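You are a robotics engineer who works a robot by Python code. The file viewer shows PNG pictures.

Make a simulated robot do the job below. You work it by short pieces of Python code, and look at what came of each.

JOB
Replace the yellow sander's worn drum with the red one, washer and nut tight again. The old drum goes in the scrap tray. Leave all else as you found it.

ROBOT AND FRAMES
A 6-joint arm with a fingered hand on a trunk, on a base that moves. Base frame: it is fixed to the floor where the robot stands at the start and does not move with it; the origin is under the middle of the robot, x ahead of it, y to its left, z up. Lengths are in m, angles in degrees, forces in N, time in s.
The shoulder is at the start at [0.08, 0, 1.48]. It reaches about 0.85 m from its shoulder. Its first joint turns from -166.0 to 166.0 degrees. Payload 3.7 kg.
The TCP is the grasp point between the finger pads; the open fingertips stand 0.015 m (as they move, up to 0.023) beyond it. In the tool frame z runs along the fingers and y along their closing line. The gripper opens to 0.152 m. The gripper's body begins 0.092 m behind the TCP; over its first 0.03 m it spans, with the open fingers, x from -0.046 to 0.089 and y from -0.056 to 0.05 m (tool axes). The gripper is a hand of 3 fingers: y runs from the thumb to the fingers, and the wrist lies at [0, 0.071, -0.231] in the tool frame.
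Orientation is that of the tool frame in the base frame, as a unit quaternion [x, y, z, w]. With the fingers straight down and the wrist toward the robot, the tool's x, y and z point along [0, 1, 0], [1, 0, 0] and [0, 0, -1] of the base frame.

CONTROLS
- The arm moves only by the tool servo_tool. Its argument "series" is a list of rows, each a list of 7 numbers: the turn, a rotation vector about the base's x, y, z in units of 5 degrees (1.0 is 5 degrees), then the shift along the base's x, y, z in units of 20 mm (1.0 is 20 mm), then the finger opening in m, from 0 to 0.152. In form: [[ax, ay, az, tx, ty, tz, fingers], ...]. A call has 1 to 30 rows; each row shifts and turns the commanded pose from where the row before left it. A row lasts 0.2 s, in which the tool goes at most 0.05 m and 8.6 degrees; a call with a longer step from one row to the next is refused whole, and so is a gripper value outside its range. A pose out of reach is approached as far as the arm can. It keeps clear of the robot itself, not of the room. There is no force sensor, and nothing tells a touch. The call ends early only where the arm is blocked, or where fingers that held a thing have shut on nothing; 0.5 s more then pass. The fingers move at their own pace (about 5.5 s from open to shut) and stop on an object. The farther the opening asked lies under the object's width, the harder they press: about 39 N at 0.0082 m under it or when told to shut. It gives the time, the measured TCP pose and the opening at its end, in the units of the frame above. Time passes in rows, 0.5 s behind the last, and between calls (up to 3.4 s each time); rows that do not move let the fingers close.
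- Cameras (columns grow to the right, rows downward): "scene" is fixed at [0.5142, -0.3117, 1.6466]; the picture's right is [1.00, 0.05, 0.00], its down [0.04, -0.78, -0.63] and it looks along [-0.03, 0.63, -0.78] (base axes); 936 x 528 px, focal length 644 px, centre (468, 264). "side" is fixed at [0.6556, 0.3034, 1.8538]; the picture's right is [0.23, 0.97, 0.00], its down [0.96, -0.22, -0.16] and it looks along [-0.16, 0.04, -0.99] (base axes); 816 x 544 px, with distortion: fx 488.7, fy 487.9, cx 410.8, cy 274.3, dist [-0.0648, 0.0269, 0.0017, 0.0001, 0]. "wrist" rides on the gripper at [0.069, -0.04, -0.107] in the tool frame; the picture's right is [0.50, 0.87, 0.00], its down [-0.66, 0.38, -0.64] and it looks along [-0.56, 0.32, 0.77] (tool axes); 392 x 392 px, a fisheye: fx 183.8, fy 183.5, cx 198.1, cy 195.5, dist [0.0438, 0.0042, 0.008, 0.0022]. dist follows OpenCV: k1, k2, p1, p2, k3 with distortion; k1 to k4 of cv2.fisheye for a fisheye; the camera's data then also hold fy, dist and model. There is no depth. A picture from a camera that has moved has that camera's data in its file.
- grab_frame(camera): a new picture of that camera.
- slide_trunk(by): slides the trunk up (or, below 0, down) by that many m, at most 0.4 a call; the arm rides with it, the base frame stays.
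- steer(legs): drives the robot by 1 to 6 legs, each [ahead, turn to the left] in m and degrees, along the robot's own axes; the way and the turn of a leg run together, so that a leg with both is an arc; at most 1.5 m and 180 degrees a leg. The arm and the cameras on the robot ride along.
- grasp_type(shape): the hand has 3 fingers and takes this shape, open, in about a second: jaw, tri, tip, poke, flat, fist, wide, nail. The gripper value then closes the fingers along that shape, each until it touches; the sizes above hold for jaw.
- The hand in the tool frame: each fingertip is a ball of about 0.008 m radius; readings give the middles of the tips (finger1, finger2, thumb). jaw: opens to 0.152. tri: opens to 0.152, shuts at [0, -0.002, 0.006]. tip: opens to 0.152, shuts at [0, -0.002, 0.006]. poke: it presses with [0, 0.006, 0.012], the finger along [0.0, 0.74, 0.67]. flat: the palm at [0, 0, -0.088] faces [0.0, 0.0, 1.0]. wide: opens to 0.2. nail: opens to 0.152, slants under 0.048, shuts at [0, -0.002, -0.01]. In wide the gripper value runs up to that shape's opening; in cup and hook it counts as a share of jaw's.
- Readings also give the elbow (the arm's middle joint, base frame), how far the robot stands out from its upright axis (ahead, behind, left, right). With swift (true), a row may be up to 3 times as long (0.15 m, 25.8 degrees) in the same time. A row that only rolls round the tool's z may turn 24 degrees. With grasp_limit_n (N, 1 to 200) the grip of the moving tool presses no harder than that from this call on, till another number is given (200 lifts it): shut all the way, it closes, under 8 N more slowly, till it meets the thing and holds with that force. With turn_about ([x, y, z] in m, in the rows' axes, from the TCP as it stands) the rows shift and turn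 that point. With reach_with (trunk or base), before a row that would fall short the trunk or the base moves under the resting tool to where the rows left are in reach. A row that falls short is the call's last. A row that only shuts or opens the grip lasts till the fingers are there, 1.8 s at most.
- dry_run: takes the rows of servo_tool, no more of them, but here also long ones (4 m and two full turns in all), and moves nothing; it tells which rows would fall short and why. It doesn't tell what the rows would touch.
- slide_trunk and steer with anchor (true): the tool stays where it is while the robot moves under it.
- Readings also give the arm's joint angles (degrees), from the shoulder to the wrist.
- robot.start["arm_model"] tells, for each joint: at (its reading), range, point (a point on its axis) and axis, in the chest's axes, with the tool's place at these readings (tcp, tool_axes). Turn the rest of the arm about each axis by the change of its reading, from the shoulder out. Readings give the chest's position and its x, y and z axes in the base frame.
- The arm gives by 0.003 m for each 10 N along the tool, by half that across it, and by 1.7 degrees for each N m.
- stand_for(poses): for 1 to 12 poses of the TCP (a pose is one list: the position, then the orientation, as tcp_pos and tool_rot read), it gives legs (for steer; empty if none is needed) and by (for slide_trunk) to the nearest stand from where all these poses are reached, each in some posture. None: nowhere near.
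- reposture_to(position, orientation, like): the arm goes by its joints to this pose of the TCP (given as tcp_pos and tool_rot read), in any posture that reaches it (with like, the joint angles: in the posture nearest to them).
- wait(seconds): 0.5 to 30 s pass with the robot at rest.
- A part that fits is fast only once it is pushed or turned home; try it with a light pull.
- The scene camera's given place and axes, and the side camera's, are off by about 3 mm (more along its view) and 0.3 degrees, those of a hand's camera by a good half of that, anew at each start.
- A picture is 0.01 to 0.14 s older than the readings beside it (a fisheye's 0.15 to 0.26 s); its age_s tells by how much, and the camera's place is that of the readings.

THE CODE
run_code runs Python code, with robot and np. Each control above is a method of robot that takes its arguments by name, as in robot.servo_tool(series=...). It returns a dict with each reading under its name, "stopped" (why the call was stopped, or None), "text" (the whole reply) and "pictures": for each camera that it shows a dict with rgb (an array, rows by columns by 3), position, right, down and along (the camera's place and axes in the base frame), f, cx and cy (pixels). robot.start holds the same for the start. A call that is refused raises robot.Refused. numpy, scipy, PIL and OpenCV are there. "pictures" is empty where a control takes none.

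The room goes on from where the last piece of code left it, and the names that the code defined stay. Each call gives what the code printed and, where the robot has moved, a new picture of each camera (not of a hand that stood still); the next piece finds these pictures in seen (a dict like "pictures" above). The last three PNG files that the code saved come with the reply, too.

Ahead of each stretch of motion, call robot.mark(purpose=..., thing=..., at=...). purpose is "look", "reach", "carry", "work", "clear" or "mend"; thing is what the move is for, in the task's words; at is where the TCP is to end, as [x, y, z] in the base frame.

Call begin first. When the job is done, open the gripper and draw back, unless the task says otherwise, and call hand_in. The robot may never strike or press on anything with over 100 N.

Request:
begin()

```text
The code runs in /workdir/runs/start0.
clock: 0.0
tcp_pos: [0.1832, 0.4716, 1.0387]
tool_rot: [0.707, 0.707, 0.0, 0.0]
opening: 0.1517
shape: jaw
fingertips: [[0.0727, 0.0418, 0.006], [-0.0734, 0.0415, 0.0066], [0.0003, -0.0839, 0.0061]]
joint angles: [-69.7, 38.8, 0.0, 66.2, 41.5, -114.4, 84.3]
elbow: [0.1643, 0.2285, 1.2347]
trunk travel left (down, up): [-0.84, 0.0]
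robot x, y, heading: [-0.0014, 0.0005, 0.2]
stands out: [0.309, 0.268, 0.568, 0.304]
chest position: [-0.0004, 0.0011, 1.4797]
chest axes: [[1.0, 0.0, 0.0], [0.0, 1.0, -0.0002], [0.0, 0.0002, 1.0]]
at 0 s; pictures: scene, wrist, side
```

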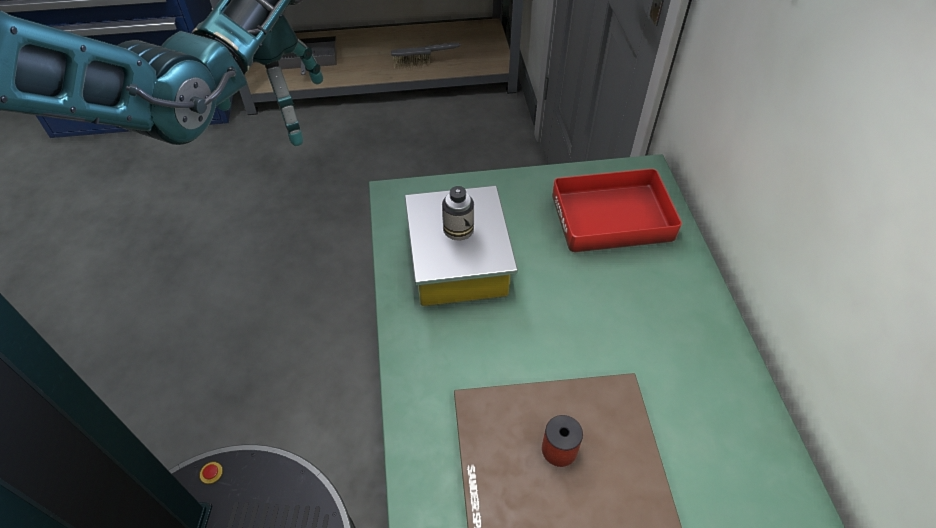

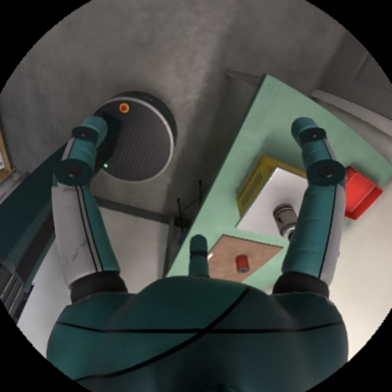

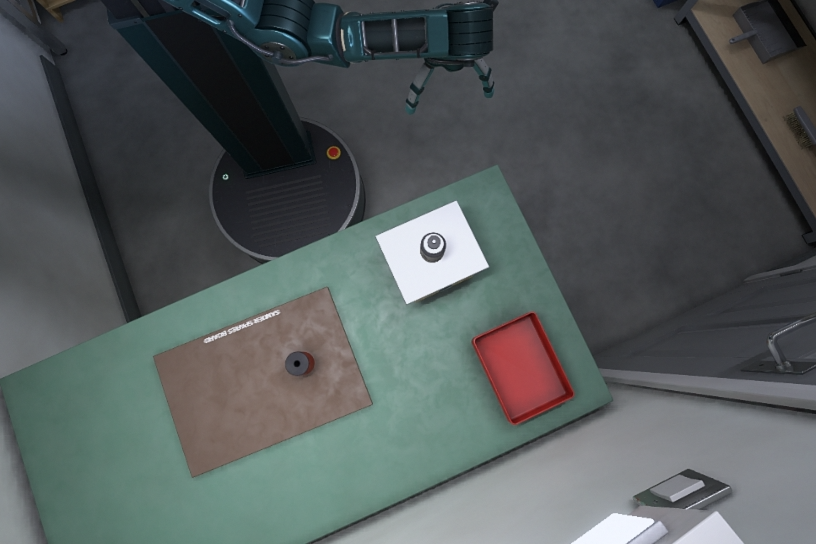

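```python
import numpy as np, cv2
from PIL import Image
s=robot.start
print(s.keys())
for k,v in s.items():
    if k not in('pictures',): print(k, v)
for k,p in s['pictures'].items():
    print(k,{a:b for a,b in p.items() if a!='rgb'}, p['rgb'].shape)
def crop(p,box,name,z=6):
    im=Image.fromarray(p['rgb'] if isinstance(p,dict) else p).crop(box)
    im=im.resize((im.width*z,im.height*z),Image.BICUBIC); im.save(name)
P=s['pictures']
crop(P['scene'],(390,170,540,320),'a.png',7)
crop(P['side'],(365,190,505,320),'b.png',7)
crop(P['wrist'],(220,140,340,280),'c.png',7)
```

```text
dict_keys(['stopped', 'text', 'clock', 'tcp_pos', 'tool_rot', 'opening', 'shape', 'fingertips', 'joint angles', 'elbow', 'trunk travel left (down, up)', 'robot x, y, heading', 'stands out', 'chest position', 'chest axes', 'pictures', 'arm_model'])
stopped None
text clock: 0.0
tcp_pos: [0.1832, 0.4716, 1.0387]
tool_rot: [0.707, 0.707, 0.0, 0.0]
opening: 0.1517
shape: jaw
fingertips: [[0.0727, 0.0418, 0.006], [-0.0734, 0.0415, 0.0066], [0.0003, -0.0839, 0.0061]]
joint angles: [-69.7, 38.8, 0.0, 66.2, 41.5, -114.4, 84.3]
elbow: [0.1643, 0.2285, 1.2347]
trunk travel left (down, up): [-0.84, 0.0]
robot x, y, heading: [-0.0014, 0.0005, 0.2]
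stands out: [0.309, 0.268, 0.568, 0.304]
chest position: [-0.0004, 0.0011, 1.4797]
chest axes: [[1.0, 0.0, 0.0], [0.0, 1.0, -0.0002], [0.0, 0.0002, 1.0]]
clock 0.0
tcp_pos [0.1832, 0.4716, 1.0387]
tool_rot [0.707, 0.707, 0.0, 0.0]
opening 0.1517
shape jaw
fingertips [[0.0727, 0.0418, 0.006], [-0.0734, 0.0415, 0.0066], [0.0003, -0.0839, 0.0061]]
joint angles [-69.7, 38.8, 0.0, 66.2, 41.5, -114.4, 84.3]
elbow [0.1643, 0.2285, 1.2347]
trunk travel left (down, up) [-0.84, 0.0]
robot x, y, heading [-0.0014, 0.0005, 0.2]
stands out [0.309, 0.268, 0.568, 0.304]
chest position [-0.0004, 0.0011, 1.4797]
chest axes [[1.0, 0.0, 0.0], [0.0, 1.0, -0.0002], [0.0, 0.0002, 1.0]]
arm_model {'at': [-69.71, 38.79, 0.0, 66.18, 41.45, -114.4, 84.29], 'range': [[-164.0, 164.0], [-66.0, 124.0], [0.0, 0.0], [2.0, 147.0], [-164.0, 164.0], [-115.0, 55.0], [-172.0, 172.0]], 'point': [[0.08, -0.0003, 0.0983], [0.08, -0.0002, 0.0001], [0.1023, 0.0599, -0.0797], [0.1636, 0.226, -0.2439], [0.1948, 0.3104, -0.2562], [0.2544, 0.4716, -0.2102], [0.2095, 0.4716, -0.2638]], 'axis': [[0.0, 0.0002, -1.0], [0.938, -0.3468, -0.0001], [0.0, 0.0, 0.0], [0.938, -0.3468, -0.0001], [0.335, 0.9061, 0.2585], [0.7623, -0.0994, -0.6395], [-0.6427, 0.0002, -0.7661]], 'slides': [False, False, False, False, False, False, False], 'tcp': [0.1838, 0.4717, -0.4407], 'tool_axes': [[0.0, 1.0, 0.0002], [1.0, 0.0, 0.0001], [0.0001, 0.0002, -1.0]]}
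scene {'position': array([ 0.5142, -0.3117,  1.6466]), 'right': array([0.9988, 0.0493, 0.    ]), 'down': array([ 0.0383, -0.7766, -0.6288]), 'along': array([-0.031 ,  0.628 , -0.7776]), 'f': 644.2, 'cx': 468.0, 'cy': 264.0, 'age_s': 0.027} (528, 936, 3)
wrist {'position': array([0.144 , 0.5415, 1.146 ]), 'right': array([8.659e-01, 5.001e-01, 4.000e-04]), 'down': array([ 0.3828, -0.6633,  0.643 ]), 'along': array([ 0.3218, -0.5567, -0.7658]), 'f': 183.8, 'cx': 198.1, 'cy': 195.5, 'fy': 183.5, 'dist': array([0.0438, 0.0042, 0.008 , 0.0022]), 'model': 'fisheye', 'age_s': 0.226} (392, 392, 3)
side {'position': array([0.6556, 0.3034, 1.8538]), 'right': array([0.2264, 0.974 , 0.    ]), 'down': array([ 0.9611, -0.2234, -0.1621]), 'along': array([-0.1579,  0.0367, -0.9868]), 'f': 488.7, 'cx': 410.8, 'cy': 274.3, 'fy': 487.9, 'dist': array([-0.0648,  0.0269,  0.0017,  0.0001,  0.    ]), 'model': 'radial', 'age_s': 0.056} (544, 816, 3)
at 0 s; pictures: a.png, b.png, c.png
```

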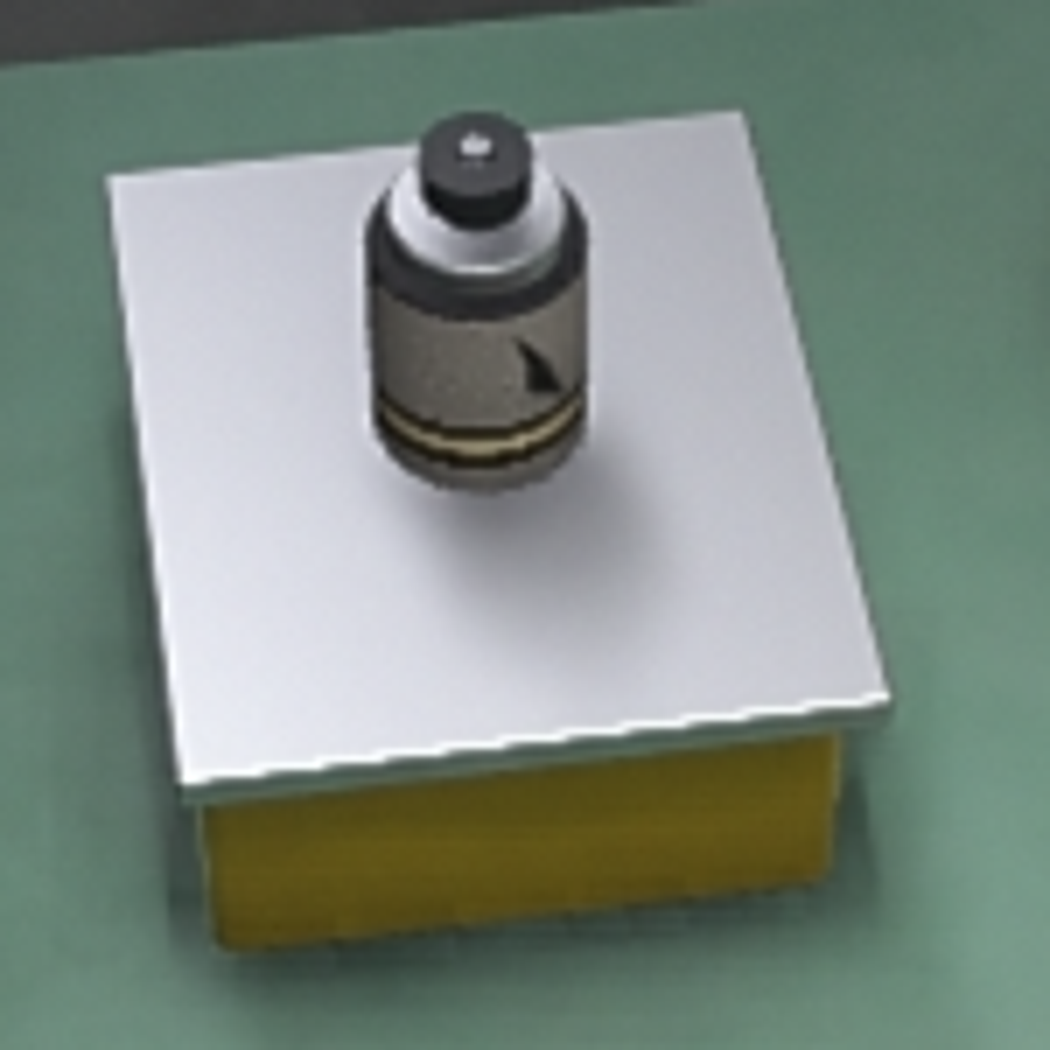

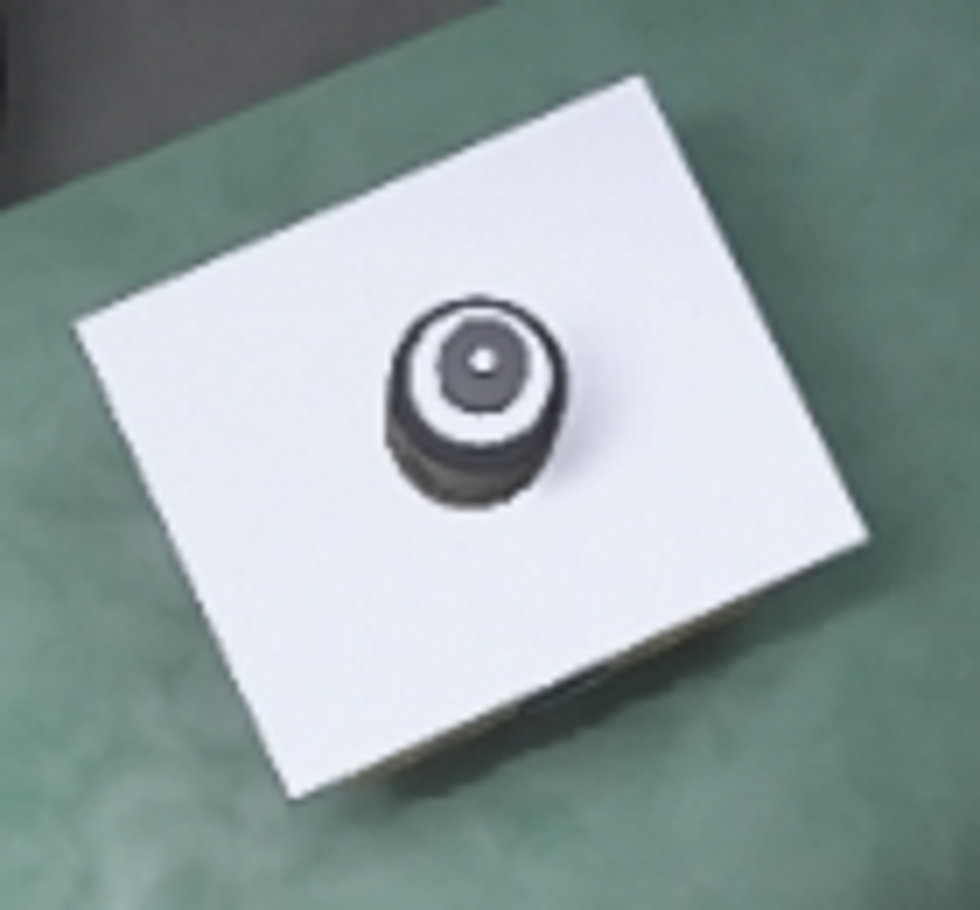

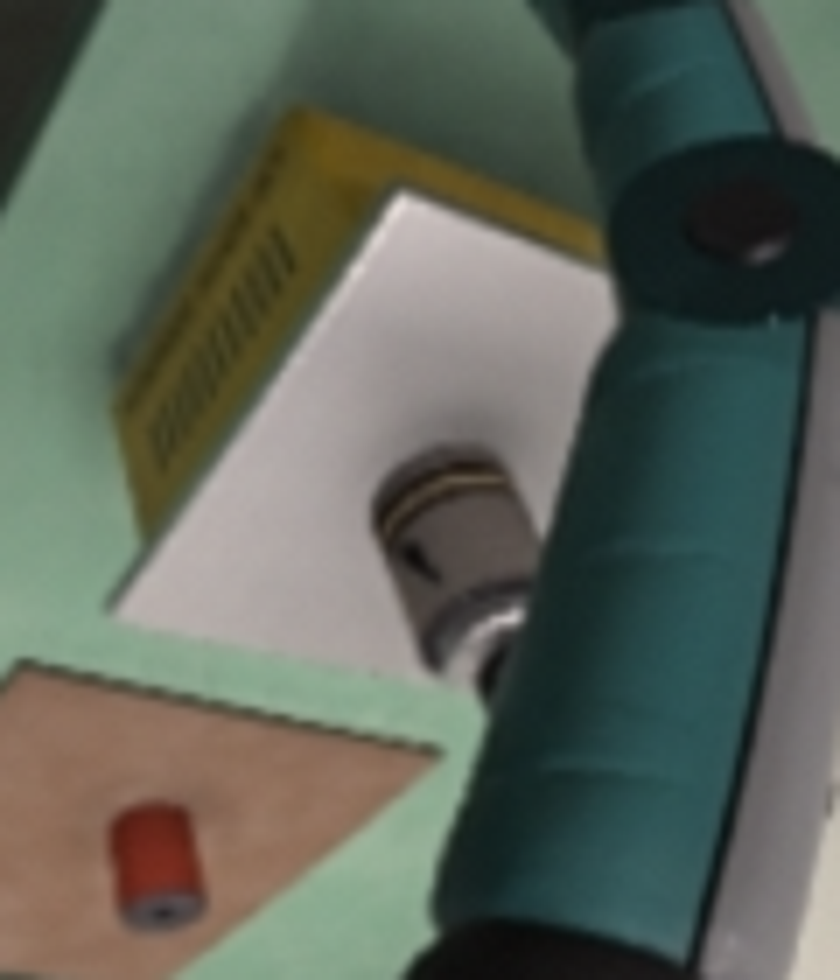

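```python
from scipy.spatial.transform import Rotation as Rot
from scipy.optimize import least_squares
def Rc(p): return np.array([p['right'],p['down'],p['along']])
def Kc(p): return np.array([[p['f'],0,p['cx']],[0,p.get('fy',p['f']),p['cy']],[0,0,1.]])
def proj(p,X):
    X=np.atleast_2d(np.array(X,float)); c=(X-p['position'])@Rc(p).T
    m=p.get('model')
    if m=='fisheye':
        r=np.hypot(c[:,0],c[:,1]); th=np.arctan2(r,c[:,2]); d=p['dist']
        td=th*(1+d[0]*th**2+d[1]*th**4+d[2]*th**6+d[3]*th**8)
        x=c[:,0]/r*td; y=c[:,1]/r*td
    else:
        x=c[:,0]/c[:,2]; y=c[:,1]/c[:,2]
        if m:
            k1,k2,p1,p2,k3=p['dist']; r2=x*x+y*y; k=1+k1*r2+k2*r2**2+k3*r2**3
            x,y=x*k+2*p1*x*y+p2*(r2+2*x*x), y*k+p1*(r2+2*y*y)+2*p2*x*y
    return np.c_[p['f']*x+p['cx'],p.get('fy',p['f'])*y+p['cy']]
def ray(p,uv):
    uv=np.array(uv,float).reshape(1,1,2); m=p.get('model')
    if m=='fisheye':
        x=(uv[0,0,0]-p['cx'])/p['f']; y=(uv[0,0,1]-p['cy'])/p['fy']; td=np.hypot(x,y); th=td; d=p['dist']
        for _ in range(30): th=td/(1+d[0]*th**2+d[1]*th**4+d[2]*th**6+d[3]*th**8)
        c=np.array([x/td*np.sin(th),y/td*np.sin(th),np.cos(th)])
    else:
        q=cv2.undistortPoints(uv,Kc(p),np.array(p['dist']) if m else None)[0,0]; c=np.r_[q,1]
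    d=c@Rc(p); return d/np.linalg.norm(d)
def tri(*obs):
    A=np.zeros((3,3));b=np.zeros(3)
    for p,uv in obs:
        d=ray(p,uv);M=np.eye(3)-np.outer(d,d);A+=M;b+=M@p['position']
    X=np.linalg.solve(A,b)
    return X,[np.round(proj(p,X)[0]-uv,2) for p,uv in obs]
def onz(p,uv,z):
    d=ray(p,uv); return p['position']+d*(z-p['position'][2])/d[2]
np.set_printoptions(precision=4,suppress=True,linewidth=150)
sc,sd,wr=P['scene'],P['side'],P['wrist']
A=lambda x,y:(390+x/7,170+y/7)
B=lambda x,y:(365+x/7,190+y/7)
C=lambda x,y:(220+x/7,140+y/7)
for n,a,b in [('spindle',A(475,143),B(483,358)),('nuttop',A(475,155),B(483,361)),('c1',A(107,177),B(641,73)),('c2',A(742,111),B(869,538)),('c3',A(890,697),B(292,800)),('c4',A(182,787),B(74,324)),
  ('table1',(370,182),(497,165.5)),('table2',(663,155),(612,401)),('board1',(454.5,390.5),(328.5,287.5)),('board2',(635,373.5),(372.5,404)),('red',(564,432),(297,363.5))]:
    print(n,*tri((sc,a),(sd,b)))
print(tri((sc,A(107,177)),(sd,B(641,73)),(wr,C(402,190))))
print(tri((sc,A(182,787)),(sd,B(74,324)),(wr,C(110,612))))
crop(sc,(520,400,610,480),'a.png',10)
crop(sd,(265,335,335,395),'b.png',12)
crop(sc,(540,150,700,270),'c.png',6)
```

```text
spindle [0.4616 0.3937 0.9521] [array([-1.48, -0.42]), array([0.08, 1.25])]
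nuttop [0.4616 0.3939 0.9482] [array([-1.46, -0.42]), array([0.08, 1.24])]
c1 [0.3658 0.4704 0.8603] [array([-1.07, -0.33]), array([0.07, 0.93])]
c2 [0.5205 0.5012 0.8603] [array([-1.36, -0.35]), array([0.05, 1.19])]
c3 [0.5575 0.3177 0.859 ] [array([-1.56, -0.37]), array([0.03, 1.23])]
c4 [0.4025 0.2866 0.8565] [array([-1.22, -0.34]), array([0.08, 0.94])]
table1 [0.2743 0.6014 0.762 ] [array([-0.81, -0.26]), array([0.05, 0.73])]
table2 [0.8599 0.7105 0.761 ] [array([-1.85, -0.23]), array([0.07, 1.72])]
board1 [0.4692 0.1556 0.7597] [array([-0.85, -0.2 ]), array([0.03, 0.59])]
board2 [0.7446 0.197  0.7636] [array([-2.44, -0.52]), array([-0.1 ,  1.74])]
red [0.6233 0.0673 0.8234] [array([-1.98, -0.49]), array([-0.05,  1.3 ])]
(array([0.3643, 0.4708, 0.8573]), [array([-1.83,  0.73]), array([-0.08,  0.63]), array([1.37, 0.13])])
(array([0.4014, 0.2867, 0.8544]), [array([-1.84,  0.4 ]), array([0.1 , 0.68]), array([0.66, 0.14])])
at 0 s; pictures: a.png, b.png, c.png
```

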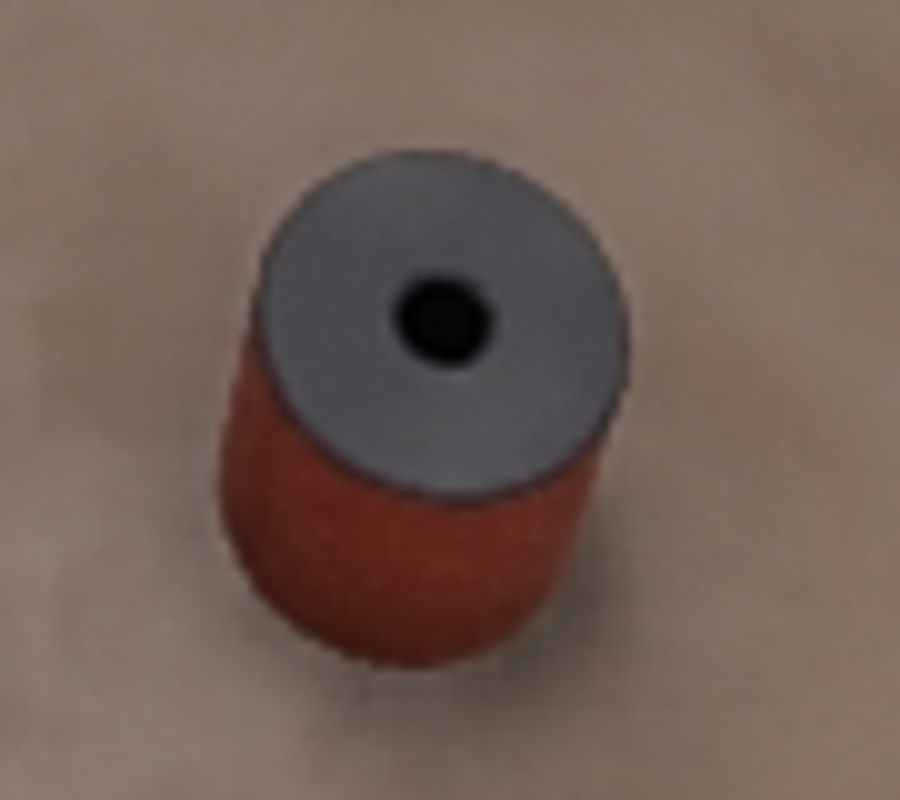

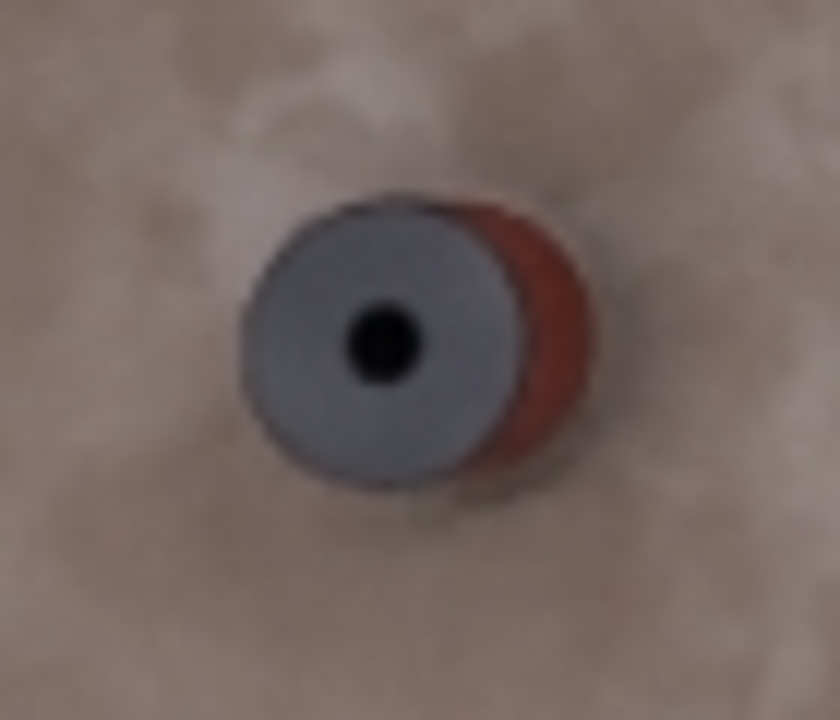

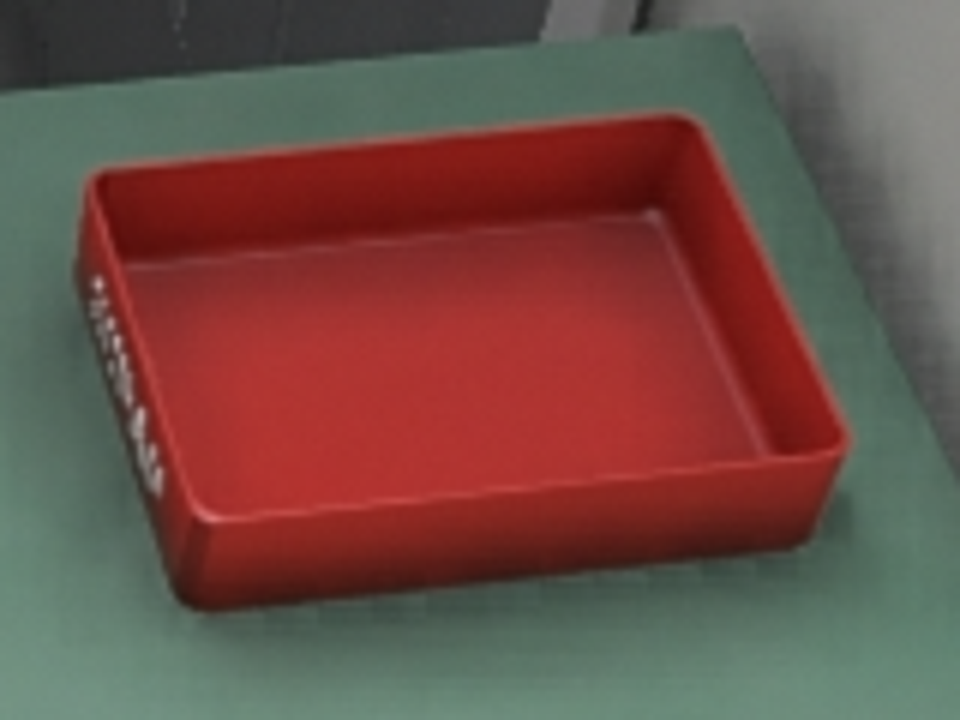

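```python
am=s['arm_model']
q0=np.array(am['at']); PT=np.array(am['point']); AX=np.array(am['axis']); RG=np.array(am['range'])
T0=np.array(am['tcp']); R0=np.array(am['tool_axes']).T
J=[0,1,3,4,5,6]
def fk(q,pts=False):
    R=np.eye(3); t=np.zeros(3); out=[]
    for i in J:
        out.append(R@PT[i]+t)
        Ri=Rot.from_rotvec(AX[i]/np.linalg.norm(AX[i])*np.radians(q[i]-q0[i])).as_matrix()
        ti=PT[i]-Ri@PT[i]
        t=R@ti+t; R=R@Ri
    if pts: return R@T0+t,R@R0,out
    return R@T0+t,R@R0
Rdown=np.array([[0,1,0],[1,0,0],[0,0,-1.]])
def Ryaw(a): return Rot.from_euler('z',a,degrees=True).as_matrix()@Rdown
def ik(p,R,qi,chest=np.array([0,0,1.48])):
    def f(x):
        q=np.zeros(7);q[J]=x
        t,Rq=fk(q)
        return np.r_[(t+chest-p)*5,Rot.from_matrix(Rq@R.T).as_rotvec()]
    x0=np.clip(np.array(qi)[J],RG[J,0]+1e-3,RG[J,1]-1e-3)
    r=least_squares(f,x0,bounds=(RG[J,0],RG[J,1]),x_scale=50)
    q=np.zeros(7);q[J]=r.x
    return q,np.linalg.norm(r.fun)
N=np.array([0.461,0.394,0.948])
for h in (1.48,1.38,1.28):
  print('chest',h)
  for sg in (1,-1):
    q=q0.copy()
    for a in range(0,361,20):
        q,e=ik(N,Ryaw(sg*a),q,np.array([0,0,h]))
        print(sg*a,q.round(0),round(e,3))
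        if e>0.05: break
```

```text
chest 1.48
0 [-41.  56.   0.  14.  25. -92.  37.] 0.211
0 [-41.  56.   0.  14.  25. -92.  37.] 0.211
chest 1.38
0 [ -41.   65.    0.   14.   26. -106.   42.] 0.081
0 [ -41.   65.    0.   14.   26. -106.   42.] 0.081
chest 1.28
0 [ -41.   76.    0.    9.   28. -115.   46.] 0.004
20 [ -43.   80.    0.    2.   16. -115.   26.] 0.06
0 [ -41.   76.    0.    9.   28. -115.   46.] 0.004
-20 [ -40.   79.    0.    2.   35. -104.   61.] 0.047
-40 [-39.  79.   0.   2.  39. -95.  78.] 0.119
at 0 s; pictures: none, as the robot has not moved
```

```python
crop(wr,(0,0,392,392),'a.png',3)
crop(sd,(80,0,520,290),'b.png',3)
crop(sc,(0,0,400,200),'c.png',3)
qd=lambda a:list(Rot.from_matrix(Ryaw(a)).as_quat())
for nm,uv,uv2 in [('t1',(540+90/6,150+172/6),(535,312.5)),('t2',(540+695/6,150+112/6),(574.5,397)),('t3',(540+850/6,150+448/6),(512,424.5)),('t4',(540+200/6,150+522/6),(472,339.5))]:
    print(nm,*tri((sc,uv),(sd,uv2)))
print(robot.stand_for(poses=[[0.461,0.394,0.948]+qd(180),[0.461,0.394,0.948]+qd(90),[0.461,0.394,0.948]+qd(-90),[0.623,0.067,0.80]+qd(180),[0.72,0.53,0.82]+qd(200)]))
```

```text
t1 [0.6319 0.5841 0.8039] [array([-1.18, -0.24]), array([0.03, 1.06])]
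t2 [0.8238 0.6181 0.8066] [array([-1.48, -0.18]), array([0.03, 1.33])]
t3 [0.8485 0.4746 0.807 ] [array([-2.39, -0.32]), array([-0.01,  2.  ])]
t4 [0.6575 0.4367 0.8066] [array([-1.66, -0.34]), array([0.02, 1.38])]
{'stopped': None, 'text': 'legs: None\nby: None', 'legs': None, 'by': None, 'pictures': {}}
at 0 s; pictures: scene, wrist, side, a.png, b.png, c.png
```

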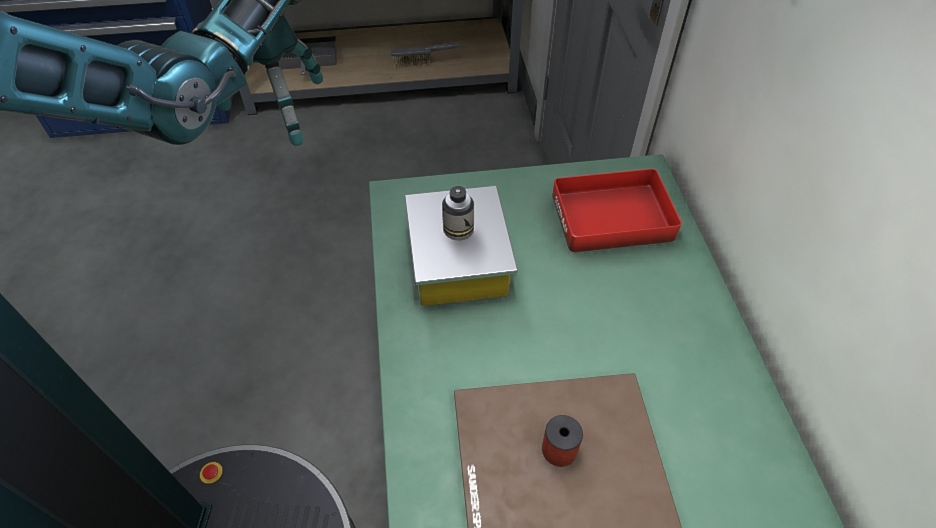

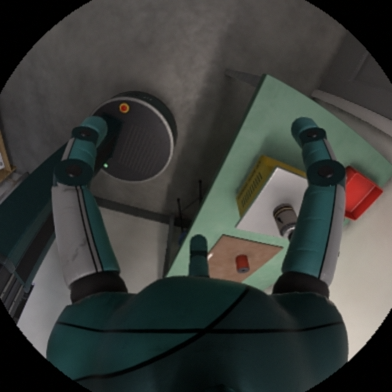

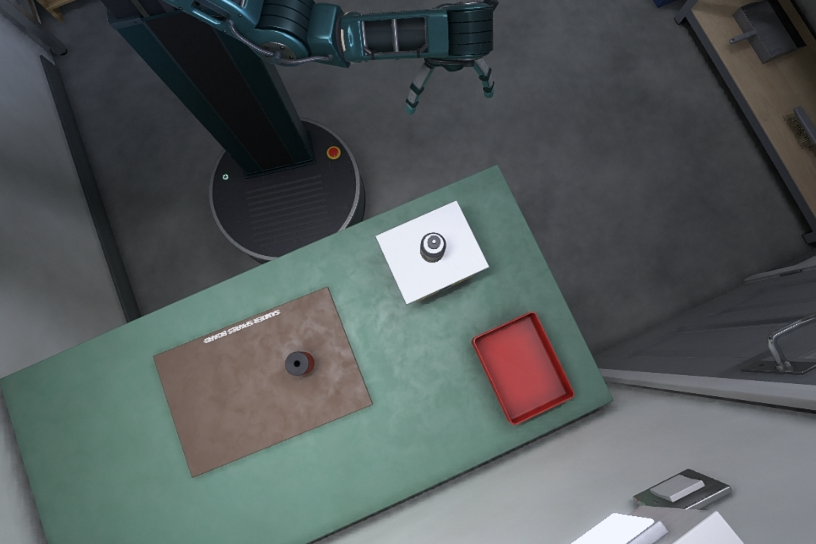

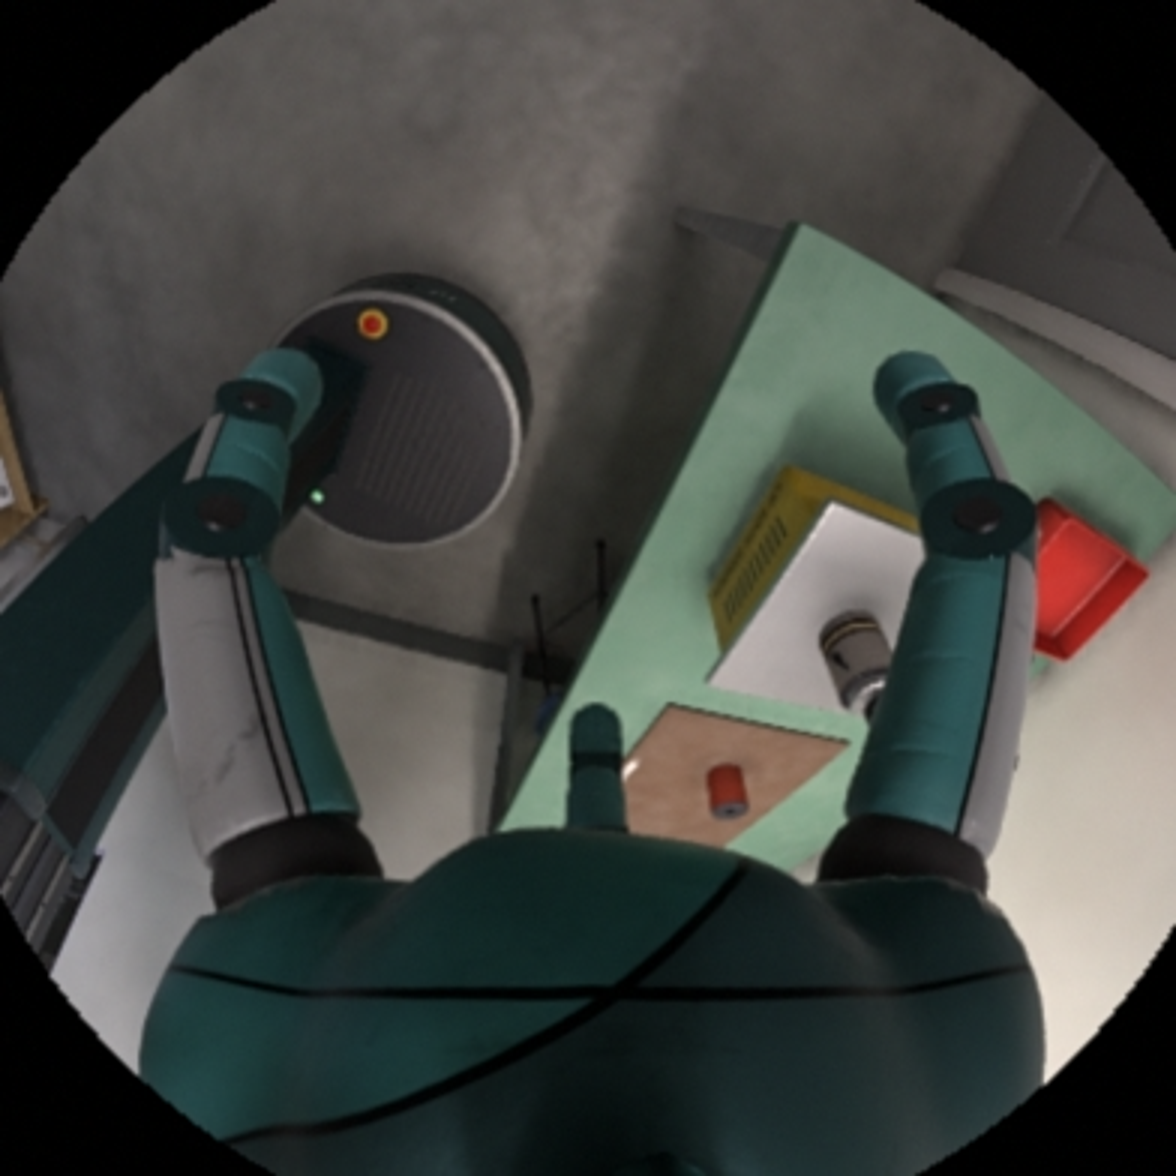

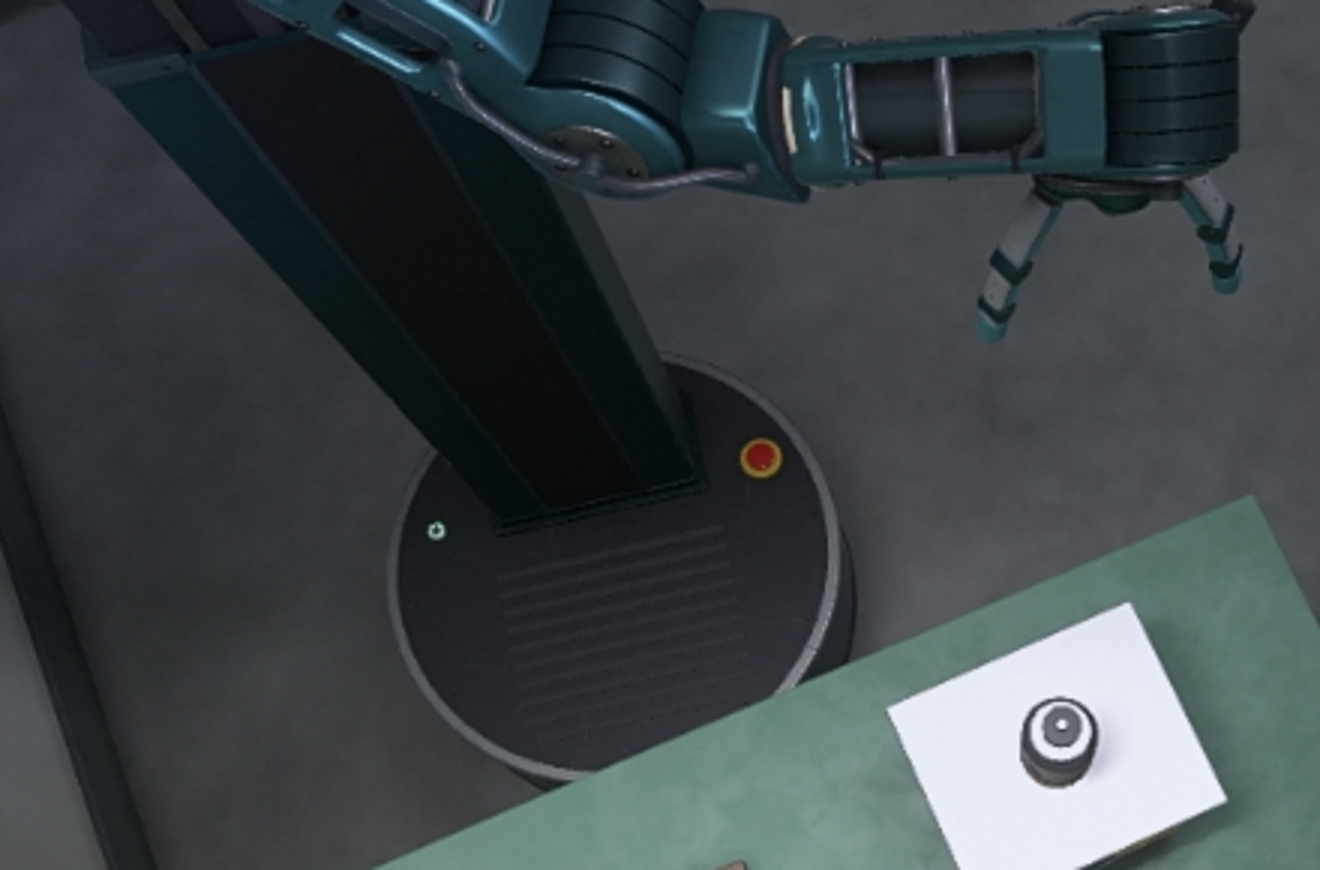

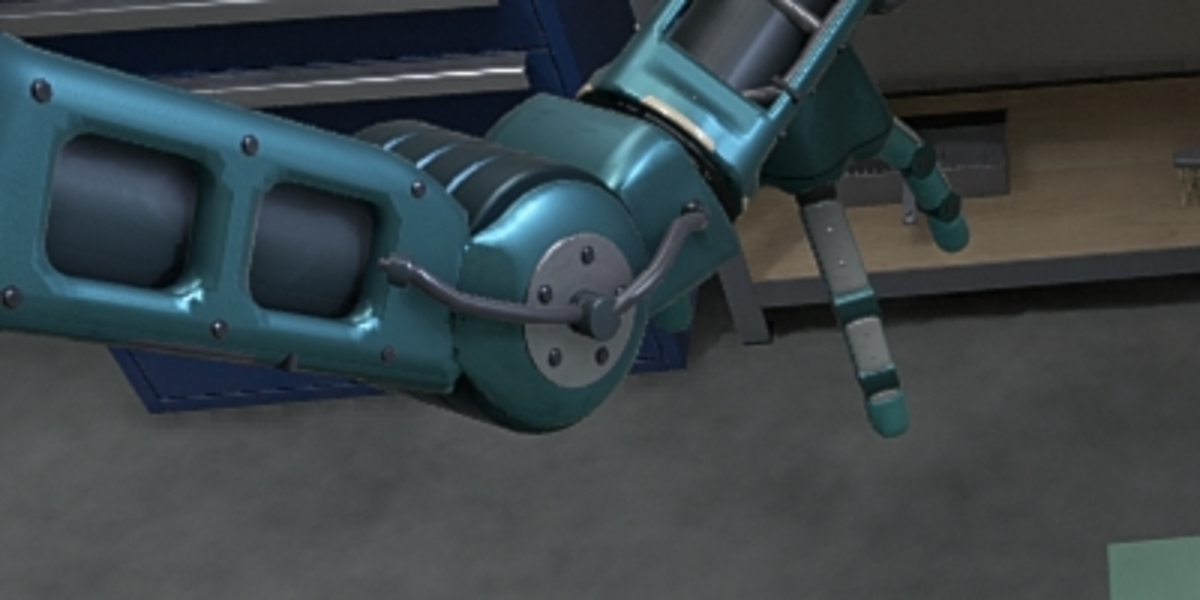

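```python
def yawrange(d,dz,step=10,verbose=False):
    p=np.array([0.08+d,0,1.48-dz])
    qc,e=ik(p,Ryaw(180),[0,20,0,70,0,-50,0])
    if e>1e-3:
        qc,e=ik(p,Ryaw(180),[0,20,0,70,0,-50,170])
    if e>1e-3: return None,qc.round(0),e
    out=[]
    for sg in(-1,1):
        q=qc;last=0
        for a in range(step,200,step):
            q,e=ik(p,Ryaw(180+sg*a),q)
            if verbose: print(180+sg*a,q.round(0),round(e,3))
            if e>1e-3:break
            last=a
        out.append(sg*last)
    return out,qc.round(0)
for dz in (0.53,0.45,0.38):
    for d in (0.3,0.35,0.4,0.45,0.5,0.55,0.6,0.64):
        print(dz,d,yawrange(d,dz))
```

```text
0.53 0.3 (None, array([  5., -12.,   0., 118.,   7., -66., 172.]), np.float64(0.07815337296012984))
0.53 0.35 (None, array([  4.,  -3.,   0., 110.,   7., -66., 172.]), np.float64(0.08786419557035725))
0.53 0.4 (None, array([  3.,   5.,   0., 100.,   7., -65., 172.]), np.float64(0.0931294061891534))
0.53 0.45 (None, array([  3.,  14.,   0.,  89.,   7., -62., 172.]), np.float64(0.0941727995605798))
0.53 0.5 (None, array([  2.,  23.,   0.,  75.,   7., -57., 172.]), np.float64(0.0909298907003017))
0.53 0.55 (None, array([  2.,  34.,   0.,  56.,   7., -50., 172.]), np.float64(0.08195454520237914))
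0.53 0.6 (None, array([  1.,  59.,   0.,   2.,   7., -21., 172.]), np.float64(0.04058306582038364))
0.53 0.64 (None, array([  1.,  56.,   0.,  12.,   7., -23., 172.]), np.float64(0.14758513704860443))
0.45 0.3 (None, array([  6.,  -7.,   0., 132.,   8., -84., 172.]), np.float64(0.10661803582882995))
0.45 0.35 (None, array([  4.,   1.,   0., 123.,   7., -84., 172.]), np.float64(0.11671292811204781))
0.45 0.4 (None, array([  3.,   9.,   0., 113.,   7., -82., 172.]), np.float64(0.12093091511191462))
0.45 0.45 (None, array([  3.,  17.,   0., 102.,   6., -79., 172.]), np.float64(0.12083093862748318))
0.45 0.5 (None, array([  2.,  25.,   0.,  89.,   6., -74., 172.]), np.float64(0.11717977034118292))
0.45 0.55 (None, array([  2.,  34.,   0.,  73.,   6., -67., 172.]), np.float64(0.10970773399579906))
0.45 0.6 (None, array([  2.,  45.,   0.,  51.,   7., -57., 172.]), np.float64(0.09582299425640813))
0.45 0.64 (None, array([  1.,  68.,   0.,   2.,   7., -29., 172.]), np.float64(0.056410761843814224))
0.38 0.3 (None, array([   4.,    1.,    0.,  142.,    6., -102.,  172.]), np.float64(0.14152057494132206))
0.38 0.35 (None, array([   3.,    8.,    0.,  132.,    5., -100.,  172.]), np.float64(0.14538517294097927))
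0.38 0.4 (None, array([  2.,  15.,   0., 122.,   4., -97., 172.]), np.float64(0.1450984248053659))
0.38 0.45 (None, array([  2.,  22.,   0., 110.,   4., -92., 172.]), np.float64(0.14237928146318754))
0.38 0.5 (None, array([  2.,  29.,   0.,  97.,   5., -87., 172.]), np.float64(0.13746016495064176))
0.38 0.55 (None, array([  2.,  37.,   0.,  82.,   5., -80., 172.]), np.float64(0.12982974422620433))
0.38 0.6 (None, array([  2.,  47.,   0.,  63.,   6., -70., 172.]), np.float64(0.11782858000488018))
0.38 0.64 (None, array([  2.,  59.,   0.,  38.,   6., -57., 172.]), np.float64(0.10001877536993463))
at 0 s; pictures: none, as the robot has not moved
```

```python
def seed(rel,az=0):
    rel=(rel+180)%360-180
    return np.array([-az,25,0,70,-35*np.sin(np.radians(rel)),-90,-rel*0.95])
for dz in (0.70,0.62,0.55,0.53,0.48,0.45,0.38):
    for d in (0.25,0.3,0.35,0.4,0.43,0.46,0.5,0.55,0.6,0.63):
        p=np.array([0.08+d,0,1.48-dz]); o=''
        for a in range(0,181,10):
            q,e=ik(p,Ryaw(a),seed(a)); o+='#' if e<1e-3 else '.'
        q,e=ik(p,Ryaw(0),seed(0))
        print(dz,'%.2f'%d,o,q.round(0))
```

```text
0.7 0.25 ##################. [  -0.   11.    0.   55.    0. -105.    0.]
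0.7 0.30 ##################. [ -0.  24.   0.  33.   0. -97.   0.]
0.7 0.35 .......###########. [ -0.  35.   0.  14.   0. -85.   0.]
0.7 0.40 ...........#######. [ -0.  38.   0.  14.   0. -83.   0.]
0.7 0.43 ..............####. [ -0.  39.   0.  14.   0. -81.   0.]
0.7 0.46 ................... [ -0.  40.   0.  14.  -0. -80.   0.]
0.7 0.50 ................... [ -0.  41.   0.  14.  -0. -77.   0.]
0.7 0.55 ................... [ -0.  43.   0.  14.  -0. -74.   0.]
0.7 0.60 ................... [ -0.  45.   0.  14.  -0. -71.   0.]
0.7 0.63 ................... [ -0.  45.   0.  14.  -0. -70.   0.]
0.62 0.25 ......############. [  -0.    1.    0.   81.    0. -115.    0.]
0.62 0.30 .....#############. [  -0.   15.    0.   62.    0. -115.    0.]
0.62 0.35 ...###############. [  -0.   26.    0.   49.    0. -115.    0.]
0.62 0.40 ...###############. [ -0.  44.   0.  14.   0. -97.   0.]
0.62 0.43 .......###########. [ -0.  46.   0.  14.   0. -95.   0.]
0.62 0.46 .........#########. [ -0.  47.   0.  14.   0. -93.   0.]
0.62 0.50 .............#####. [ -0.  48.   0.  14.   0. -90.   0.]
0.62 0.55 ................... [ -0.  50.   0.  14.   0. -86.   0.]
0.62 0.60 ................... [ -0.  51.   0.  14.  -0. -82.   0.]
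0.62 0.63 ................... [ -0.  51.   0.  14.  -0. -79.   0.]
0.55 0.25 .........#########. [  -0.  -11.    0.  105.    0. -115.    0.]
0.55 0.30 ........##########. [  -0.    1.    0.   92.    0. -115.    0.]
0.55 0.35 ........##########. [  -0.   46.    0.   19.    0. -115.    0.]
0.55 0.40 ......############. [  -0.   45.    0.   26.    0. -115.    0.]
0.55 0.43 .....#############. [  -0.   45.    0.   29.    0. -115.    0.]
0.55 0.46 ....##############. [  -0.   53.    0.   14.    0. -105.    0.]
0.55 0.50 .........#########. [  -0.   54.    0.   14.    0. -101.    0.]
0.55 0.55 .............#####. [ -0.  56.   0.  14.   0. -96.   0.]
0.55 0.60 ................... [ -0.  57.   0.  14.   0. -91.   0.]
0.55 0.63 ................... [ -0.  57.   0.  14.   0. -88.   0.]
0.53 0.25 .........#########. [  -0.  -13.    0.  111.    0. -115.    0.]
0.53 0.30 .........#########. [  -0.   -3.    0.  100.    0. -115.    0.]
0.53 0.35 ........##########. [  -0.   55.    0.    2.    0. -109.    0.]
0.53 0.40 .......###########. [  -0.   50.    0.   18.    0. -115.    0.]
0.53 0.43 ......############. [  -0.   49.    0.   23.    0. -115.    0.]
0.53 0.46 ..################. [  -0.   55.    0.   14.    0. -108.    0.]
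0.53 0.50 ........##########. [  -0.   56.    0.   14.    0. -104.    0.]
0.53 0.55 ............######. [ -0.  57.   0.  14.   0. -99.   0.]
0.53 0.60 ................... [ -0.  58.   0.  14.   0. -94.   0.]
0.53 0.63 ................... [ -0.  59.   0.  14.   0. -91.   0.]
0.48 0.25 ...........#######. [  -0.  -19.    0.  124.    0. -115.    0.]
0.48 0.30 ..........########. [  -0.   -9.    0.  114.    0. -115.    0.]
0.48 0.35 ..........########. [  -0.    3.    0.  100.    0. -115.    0.]
0.48 0.40 .........#########. [  -0.   62.    0.    2.    0. -114.    0.]
0.48 0.43 ........##########. [  -0.   63.    0.    2.    0. -111.    0.]
0.48 0.46 ........##########. [  -0.   64.    0.    2.    0. -109.    0.]
0.48 0.50 .....#############. [  -0.   60.    0.   14.    0. -112.    0.]
0.48 0.55 ..........########. [  -0.   62.    0.   14.    0. -107.    0.]
0.48 0.60 ..............####. [  -0.   63.    0.   14.    0. -101.    0.]
0.48 0.63 ................... [ -0.  63.   0.  14.   0. -98.   0.]
0.45 0.25 ...........#######. [  -0.  -22.    0.  130.    0. -115.    0.]
0.45 0.30 ...........#######. [  -0.  -12.    0.  121.    0. -115.    0.]
0.45 0.35 ..........########. [  -0.   -1.    0.  109.    0. -115.    0.]
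0.45 0.40 ..........########. [  -0.   64.    0.    2.    0. -115.    0.]
0.45 0.43 .........#########. [  -0.   65.    0.    2.    0. -115.    0.]
0.45 0.46 .........#########. [  -0.   67.    0.    2.    0. -113.    0.]
0.45 0.50 .......###########. [  -0.   64.    0.   12.    0. -115.    0.]
0.45 0.55 .........#########. [  -0.   64.    0.   14.    0. -111.    0.]
0.45 0.60 .............#####. [  -0.   65.    0.   14.    0. -105.    0.]
0.45 0.63 ................##. [  -0.   66.    0.   14.    0. -102.    0.]
0.38 0.25 ..............#.... [  -0.  -28.    0.  144.    0. -115.    0.]
0.38 0.30 .............#####. [  -0.  -18.    0.  136.    0. -115.    0.]
0.38 0.35 .............#####. [  -0.   -7.    0.  125.    0. -115.    0.]
0.38 0.40 ............######. [  -0.    6.    0.  111.    0. -115.    0.]
0.38 0.43 ...........#######. [  -0.   16.    0.   97.    0. -115.    0.]
0.38 0.46 ..........########. [  -0.   72.    0.    2.    0. -115.    0.]
0.38 0.50 .........#########. [  -0.   74.    0.    2.    0. -115.    0.]
0.38 0.55 ......############. [  -0.   74.    0.    6.    0. -115.    0.]
0.38 0.60 ...........#######. [  -0.   71.    0.   14.    0. -114.    0.]
0.38 0.63 .............#####. [  -0.   72.    0.   14.    0. -110.    0.]
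at 0 s; pictures: none, as the robot has not moved
```

```python
def Rtool(a,tilt=0): return Ryaw(a)@Rot.from_euler('x',tilt,degrees=True).as_matrix()
print(Rtool(0,-3)@np.array([0,0.071,-0.231]))
for tilt in (0,-2,-4):
  for dz in (0.53,):
    for d in (0.42,0.43,0.44,0.445,0.45,0.455,0.46,0.47):
        p=np.array([0.08+d,0,1.48-dz]); o='';Q=[]
        for a in range(0,171,10):
            q,e=ik(p,Rtool(a,tilt),seed(a)); o+='#' if e<1e-3 else '.';Q.append(q)
        Q=np.array(Q)
        print(tilt,dz,'%.3f'%d,o,Q.min(0).round(0),Q.max(0).round(0))
```

```text
[0.0588 0.     0.2344]
0 0.53 0.420 .......########### [ -10.    9.    0.   21.  -40. -115. -167.] [ -0.  50.   0.  95.   0. -65.   0.]
0 0.53 0.430 ......############ [  -9.   11.    0.   23.  -40. -115. -167.] [ -0.  49.   0.  93.   0. -65.   0.]
0 0.53 0.440 ......############ [  -9.   12.    0.   24.  -40. -115. -167.] [ -0.  49.   0.  91.   0. -64.   0.]
0 0.53 0.445 ......############ [  -9.   13.    0.   25.  -40. -115. -167.] [ -0.  49.   0.  90.   0. -64.   0.]
0 0.53 0.450 .....############# [  -9.   14.    0.   26.  -40. -115. -167.] [ -0.  49.   0.  88.   0. -63.   0.]
0 0.53 0.455 ################## [  -9.   15.    0.   23.  -40. -115. -167.] [ -0.  50.   0.  87.   0. -63.   0.]
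0 0.53 0.460 ..################ [  -9.   16.    0.   14.  -40. -112. -167.] [ -0.  55.   0.  86.   0. -63.   0.]
0 0.53 0.470 ....############## [  -9.   18.    0.   14.  -40. -107. -167.] [ -0.  55.   0.  83.   0. -62.   0.]
-2 0.53 0.420 .......########### [  -9.   10.    0.   24.  -39. -115. -168.] [ -0.  48.   0.  94.   0. -67.   0.]
-2 0.53 0.430 ......############ [  -8.   12.    0.   25.  -38. -115. -168.] [ -0.  48.   0.  92.   0. -67.   0.]
-2 0.53 0.440 ......############ [  -8.   14.    0.   27.  -38. -115. -168.] [ -0.  48.   0.  89.   0. -66.   0.]
-2 0.53 0.445 ......############ [  -8.   15.    0.   27.  -38. -115. -167.] [ -0.  48.   0.  88.   0. -66.   0.]
-2 0.53 0.450 .....############# [  -8.   16.    0.   28.  -38. -115. -167.] [ -0.  48.   0.  87.   0. -65.   0.]
-2 0.53 0.455 .....############# [  -8.   16.    0.   29.  -38. -115. -167.] [ -0.  48.   0.  86.   0. -65.   0.]
-2 0.53 0.460 ##.############### [  -8.   17.    0.   29.  -38. -115. -167.] [ -0.  48.   0.  84.   0. -64.   0.]
-2 0.53 0.470 ..################ [  -8.   19.    0.   14.  -38. -110. -167.] [ -0.  55.   0.  82.   0. -63.   0.]
-4 0.53 0.420 .......########### [  -7.   12.    0.   27.  -37. -115. -168.] [ -0.  47.   0.  93.   0. -69.   0.]
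-4 0.53 0.430 ......############ [  -7.   14.    0.   28.  -36. -115. -168.] [ -0.  47.   0.  90.   0. -69.   0.]
-4 0.53 0.440 ......############ [  -7.   15.    0.   30.  -36. -115. -168.] [ -0.  46.   0.  88.   0. -68.   0.]
-4 0.53 0.445 ......############ [  -7.   16.    0.   30.  -36. -115. -168.] [ -0.  46.   0.  86.   0. -67.   0.]
-4 0.53 0.450 .....############# [  -7.   17.    0.   31.  -36. -115. -168.] [ -0.  46.   0.  85.   0. -67.   0.]
-4 0.53 0.455 .....############# [  -7.   18.    0.   32.  -36. -115. -168.] [ -0.  46.   0.  84.   0. -66.   0.]
-4 0.53 0.460 ....############## [  -7.   19.    0.   32.  -36. -115. -168.] [ -0.  46.   0.  82.   0. -66.   0.]
-4 0.53 0.470 ################## [  -7.   21.    0.   29.  -36. -113. -168.] [ -0.  48.   0.  80.   0. -65.   0.]
at 0 s; pictures: none, as the robot has not moved
```

```python
print('estop',tri((sc,(210.7,473)),(sd,(333.7,152.6)),(wr,(124.3,108))))
for uv in [(200,180),(178,198),(226,72),(172,214)]: print(onz(wr,uv,0))
p0=np.array(s['tcp_pos'])
az=np.radians(70)
for d,z in [(0.445,0.95),(0.45,0.95),(0.453,0.95),(0.456,0.95),(0.46,0.95),(0.465,0.95),(0.475,0.95)]:
    tgt=np.array([0.08+d*np.cos(az),d*np.sin(az),z])
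    rows=[[0,0,(70-168)/5,*((tgt-p0)/0.02),0.15]]+[[0,0,12/5,0,0,0,0.15]]*28
    r=robot.dry_run(series=rows); print(d,r['text'])
```

```text
estop (array([-0.0808,  0.1972,  0.2482]), [array([ 0.04, -0.52]), array([-0.22,  0.69]), array([-0.34, -0.16])])
[ 0.5609 -0.1506  0.    ]
[ 0.4952 -0.398   0.    ]
[0.3024 0.5863 0.    ]
[ 0.5312 -0.5969  0.    ]
0.445 would fall short: row 12, 13, 14, 15, 16, 17, 18, 19 (row 12: joint 5 at its end (1 is at the shoulder); short by 0.001 m and 12.0 degrees; another posture of the arm reaches the last pose; with reach_with the robot looks for a place from which the rows are in reach)
fingertips at the last pose, as now bent (base frame): [[0.272, 0.344, 0.944], [0.149, 0.422, 0.944], [0.277, 0.49, 0.944]]
0.45 would fall short: row 12, 13, 14, 17, 18 (row 12: joint 5 at its end (1 is at the shoulder); short by 0.002 m and 3.0 degrees; another posture of the arm reaches the last pose; with reach_with the robot looks for a place from which the rows are in reach)
fingertips at the last pose, as now bent (base frame): [[0.274, 0.349, 0.944], [0.15, 0.426, 0.944], [0.279, 0.494, 0.944]]
0.453 every row is in reach
fingertips at the last pose, as now bent (base frame): [[0.275, 0.352, 0.944], [0.151, 0.429, 0.944], [0.28, 0.497, 0.944]]
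0.456 every row is in reach
fingertips at the last pose, as now bent (base frame): [[0.276, 0.354, 0.944], [0.152, 0.432, 0.944], [0.281, 0.5, 0.944]]
0.46 every row is in reach
fingertips at the last pose, as now bent (base frame): [[0.278, 0.358, 0.944], [0.154, 0.436, 0.944], [0.282, 0.504, 0.944]]
0.465 would fall short: row 14, 15, 16, 17 (row 14: the arm is stretched; short by 0.002 m and 9.0 degrees; another posture of the arm reaches the last pose; with reach_with the robot looks for a place from which the rows are in reach)
fingertips at the last pose, as now bent (base frame): [[0.279, 0.363, 0.944], [0.155, 0.44, 0.944], [0.284, 0.508, 0.944]]
0.475 would fall short: row 12, 13, 14, 15, 16, 17, 18, 19 (row 12: the arm is stretched; short by 0.001 m and 6.0 degrees; another posture of the arm reaches the last pose; with reach_with the robot looks for a place from which the rows are in reach)
fingertips at the last pose, as now bent (base frame): [[0.283, 0.372, 0.944], [0.159, 0.45, 0.944], [0.288, 0.518, 0.944]]
at 0 s; pictures: scene, wrist, side
```

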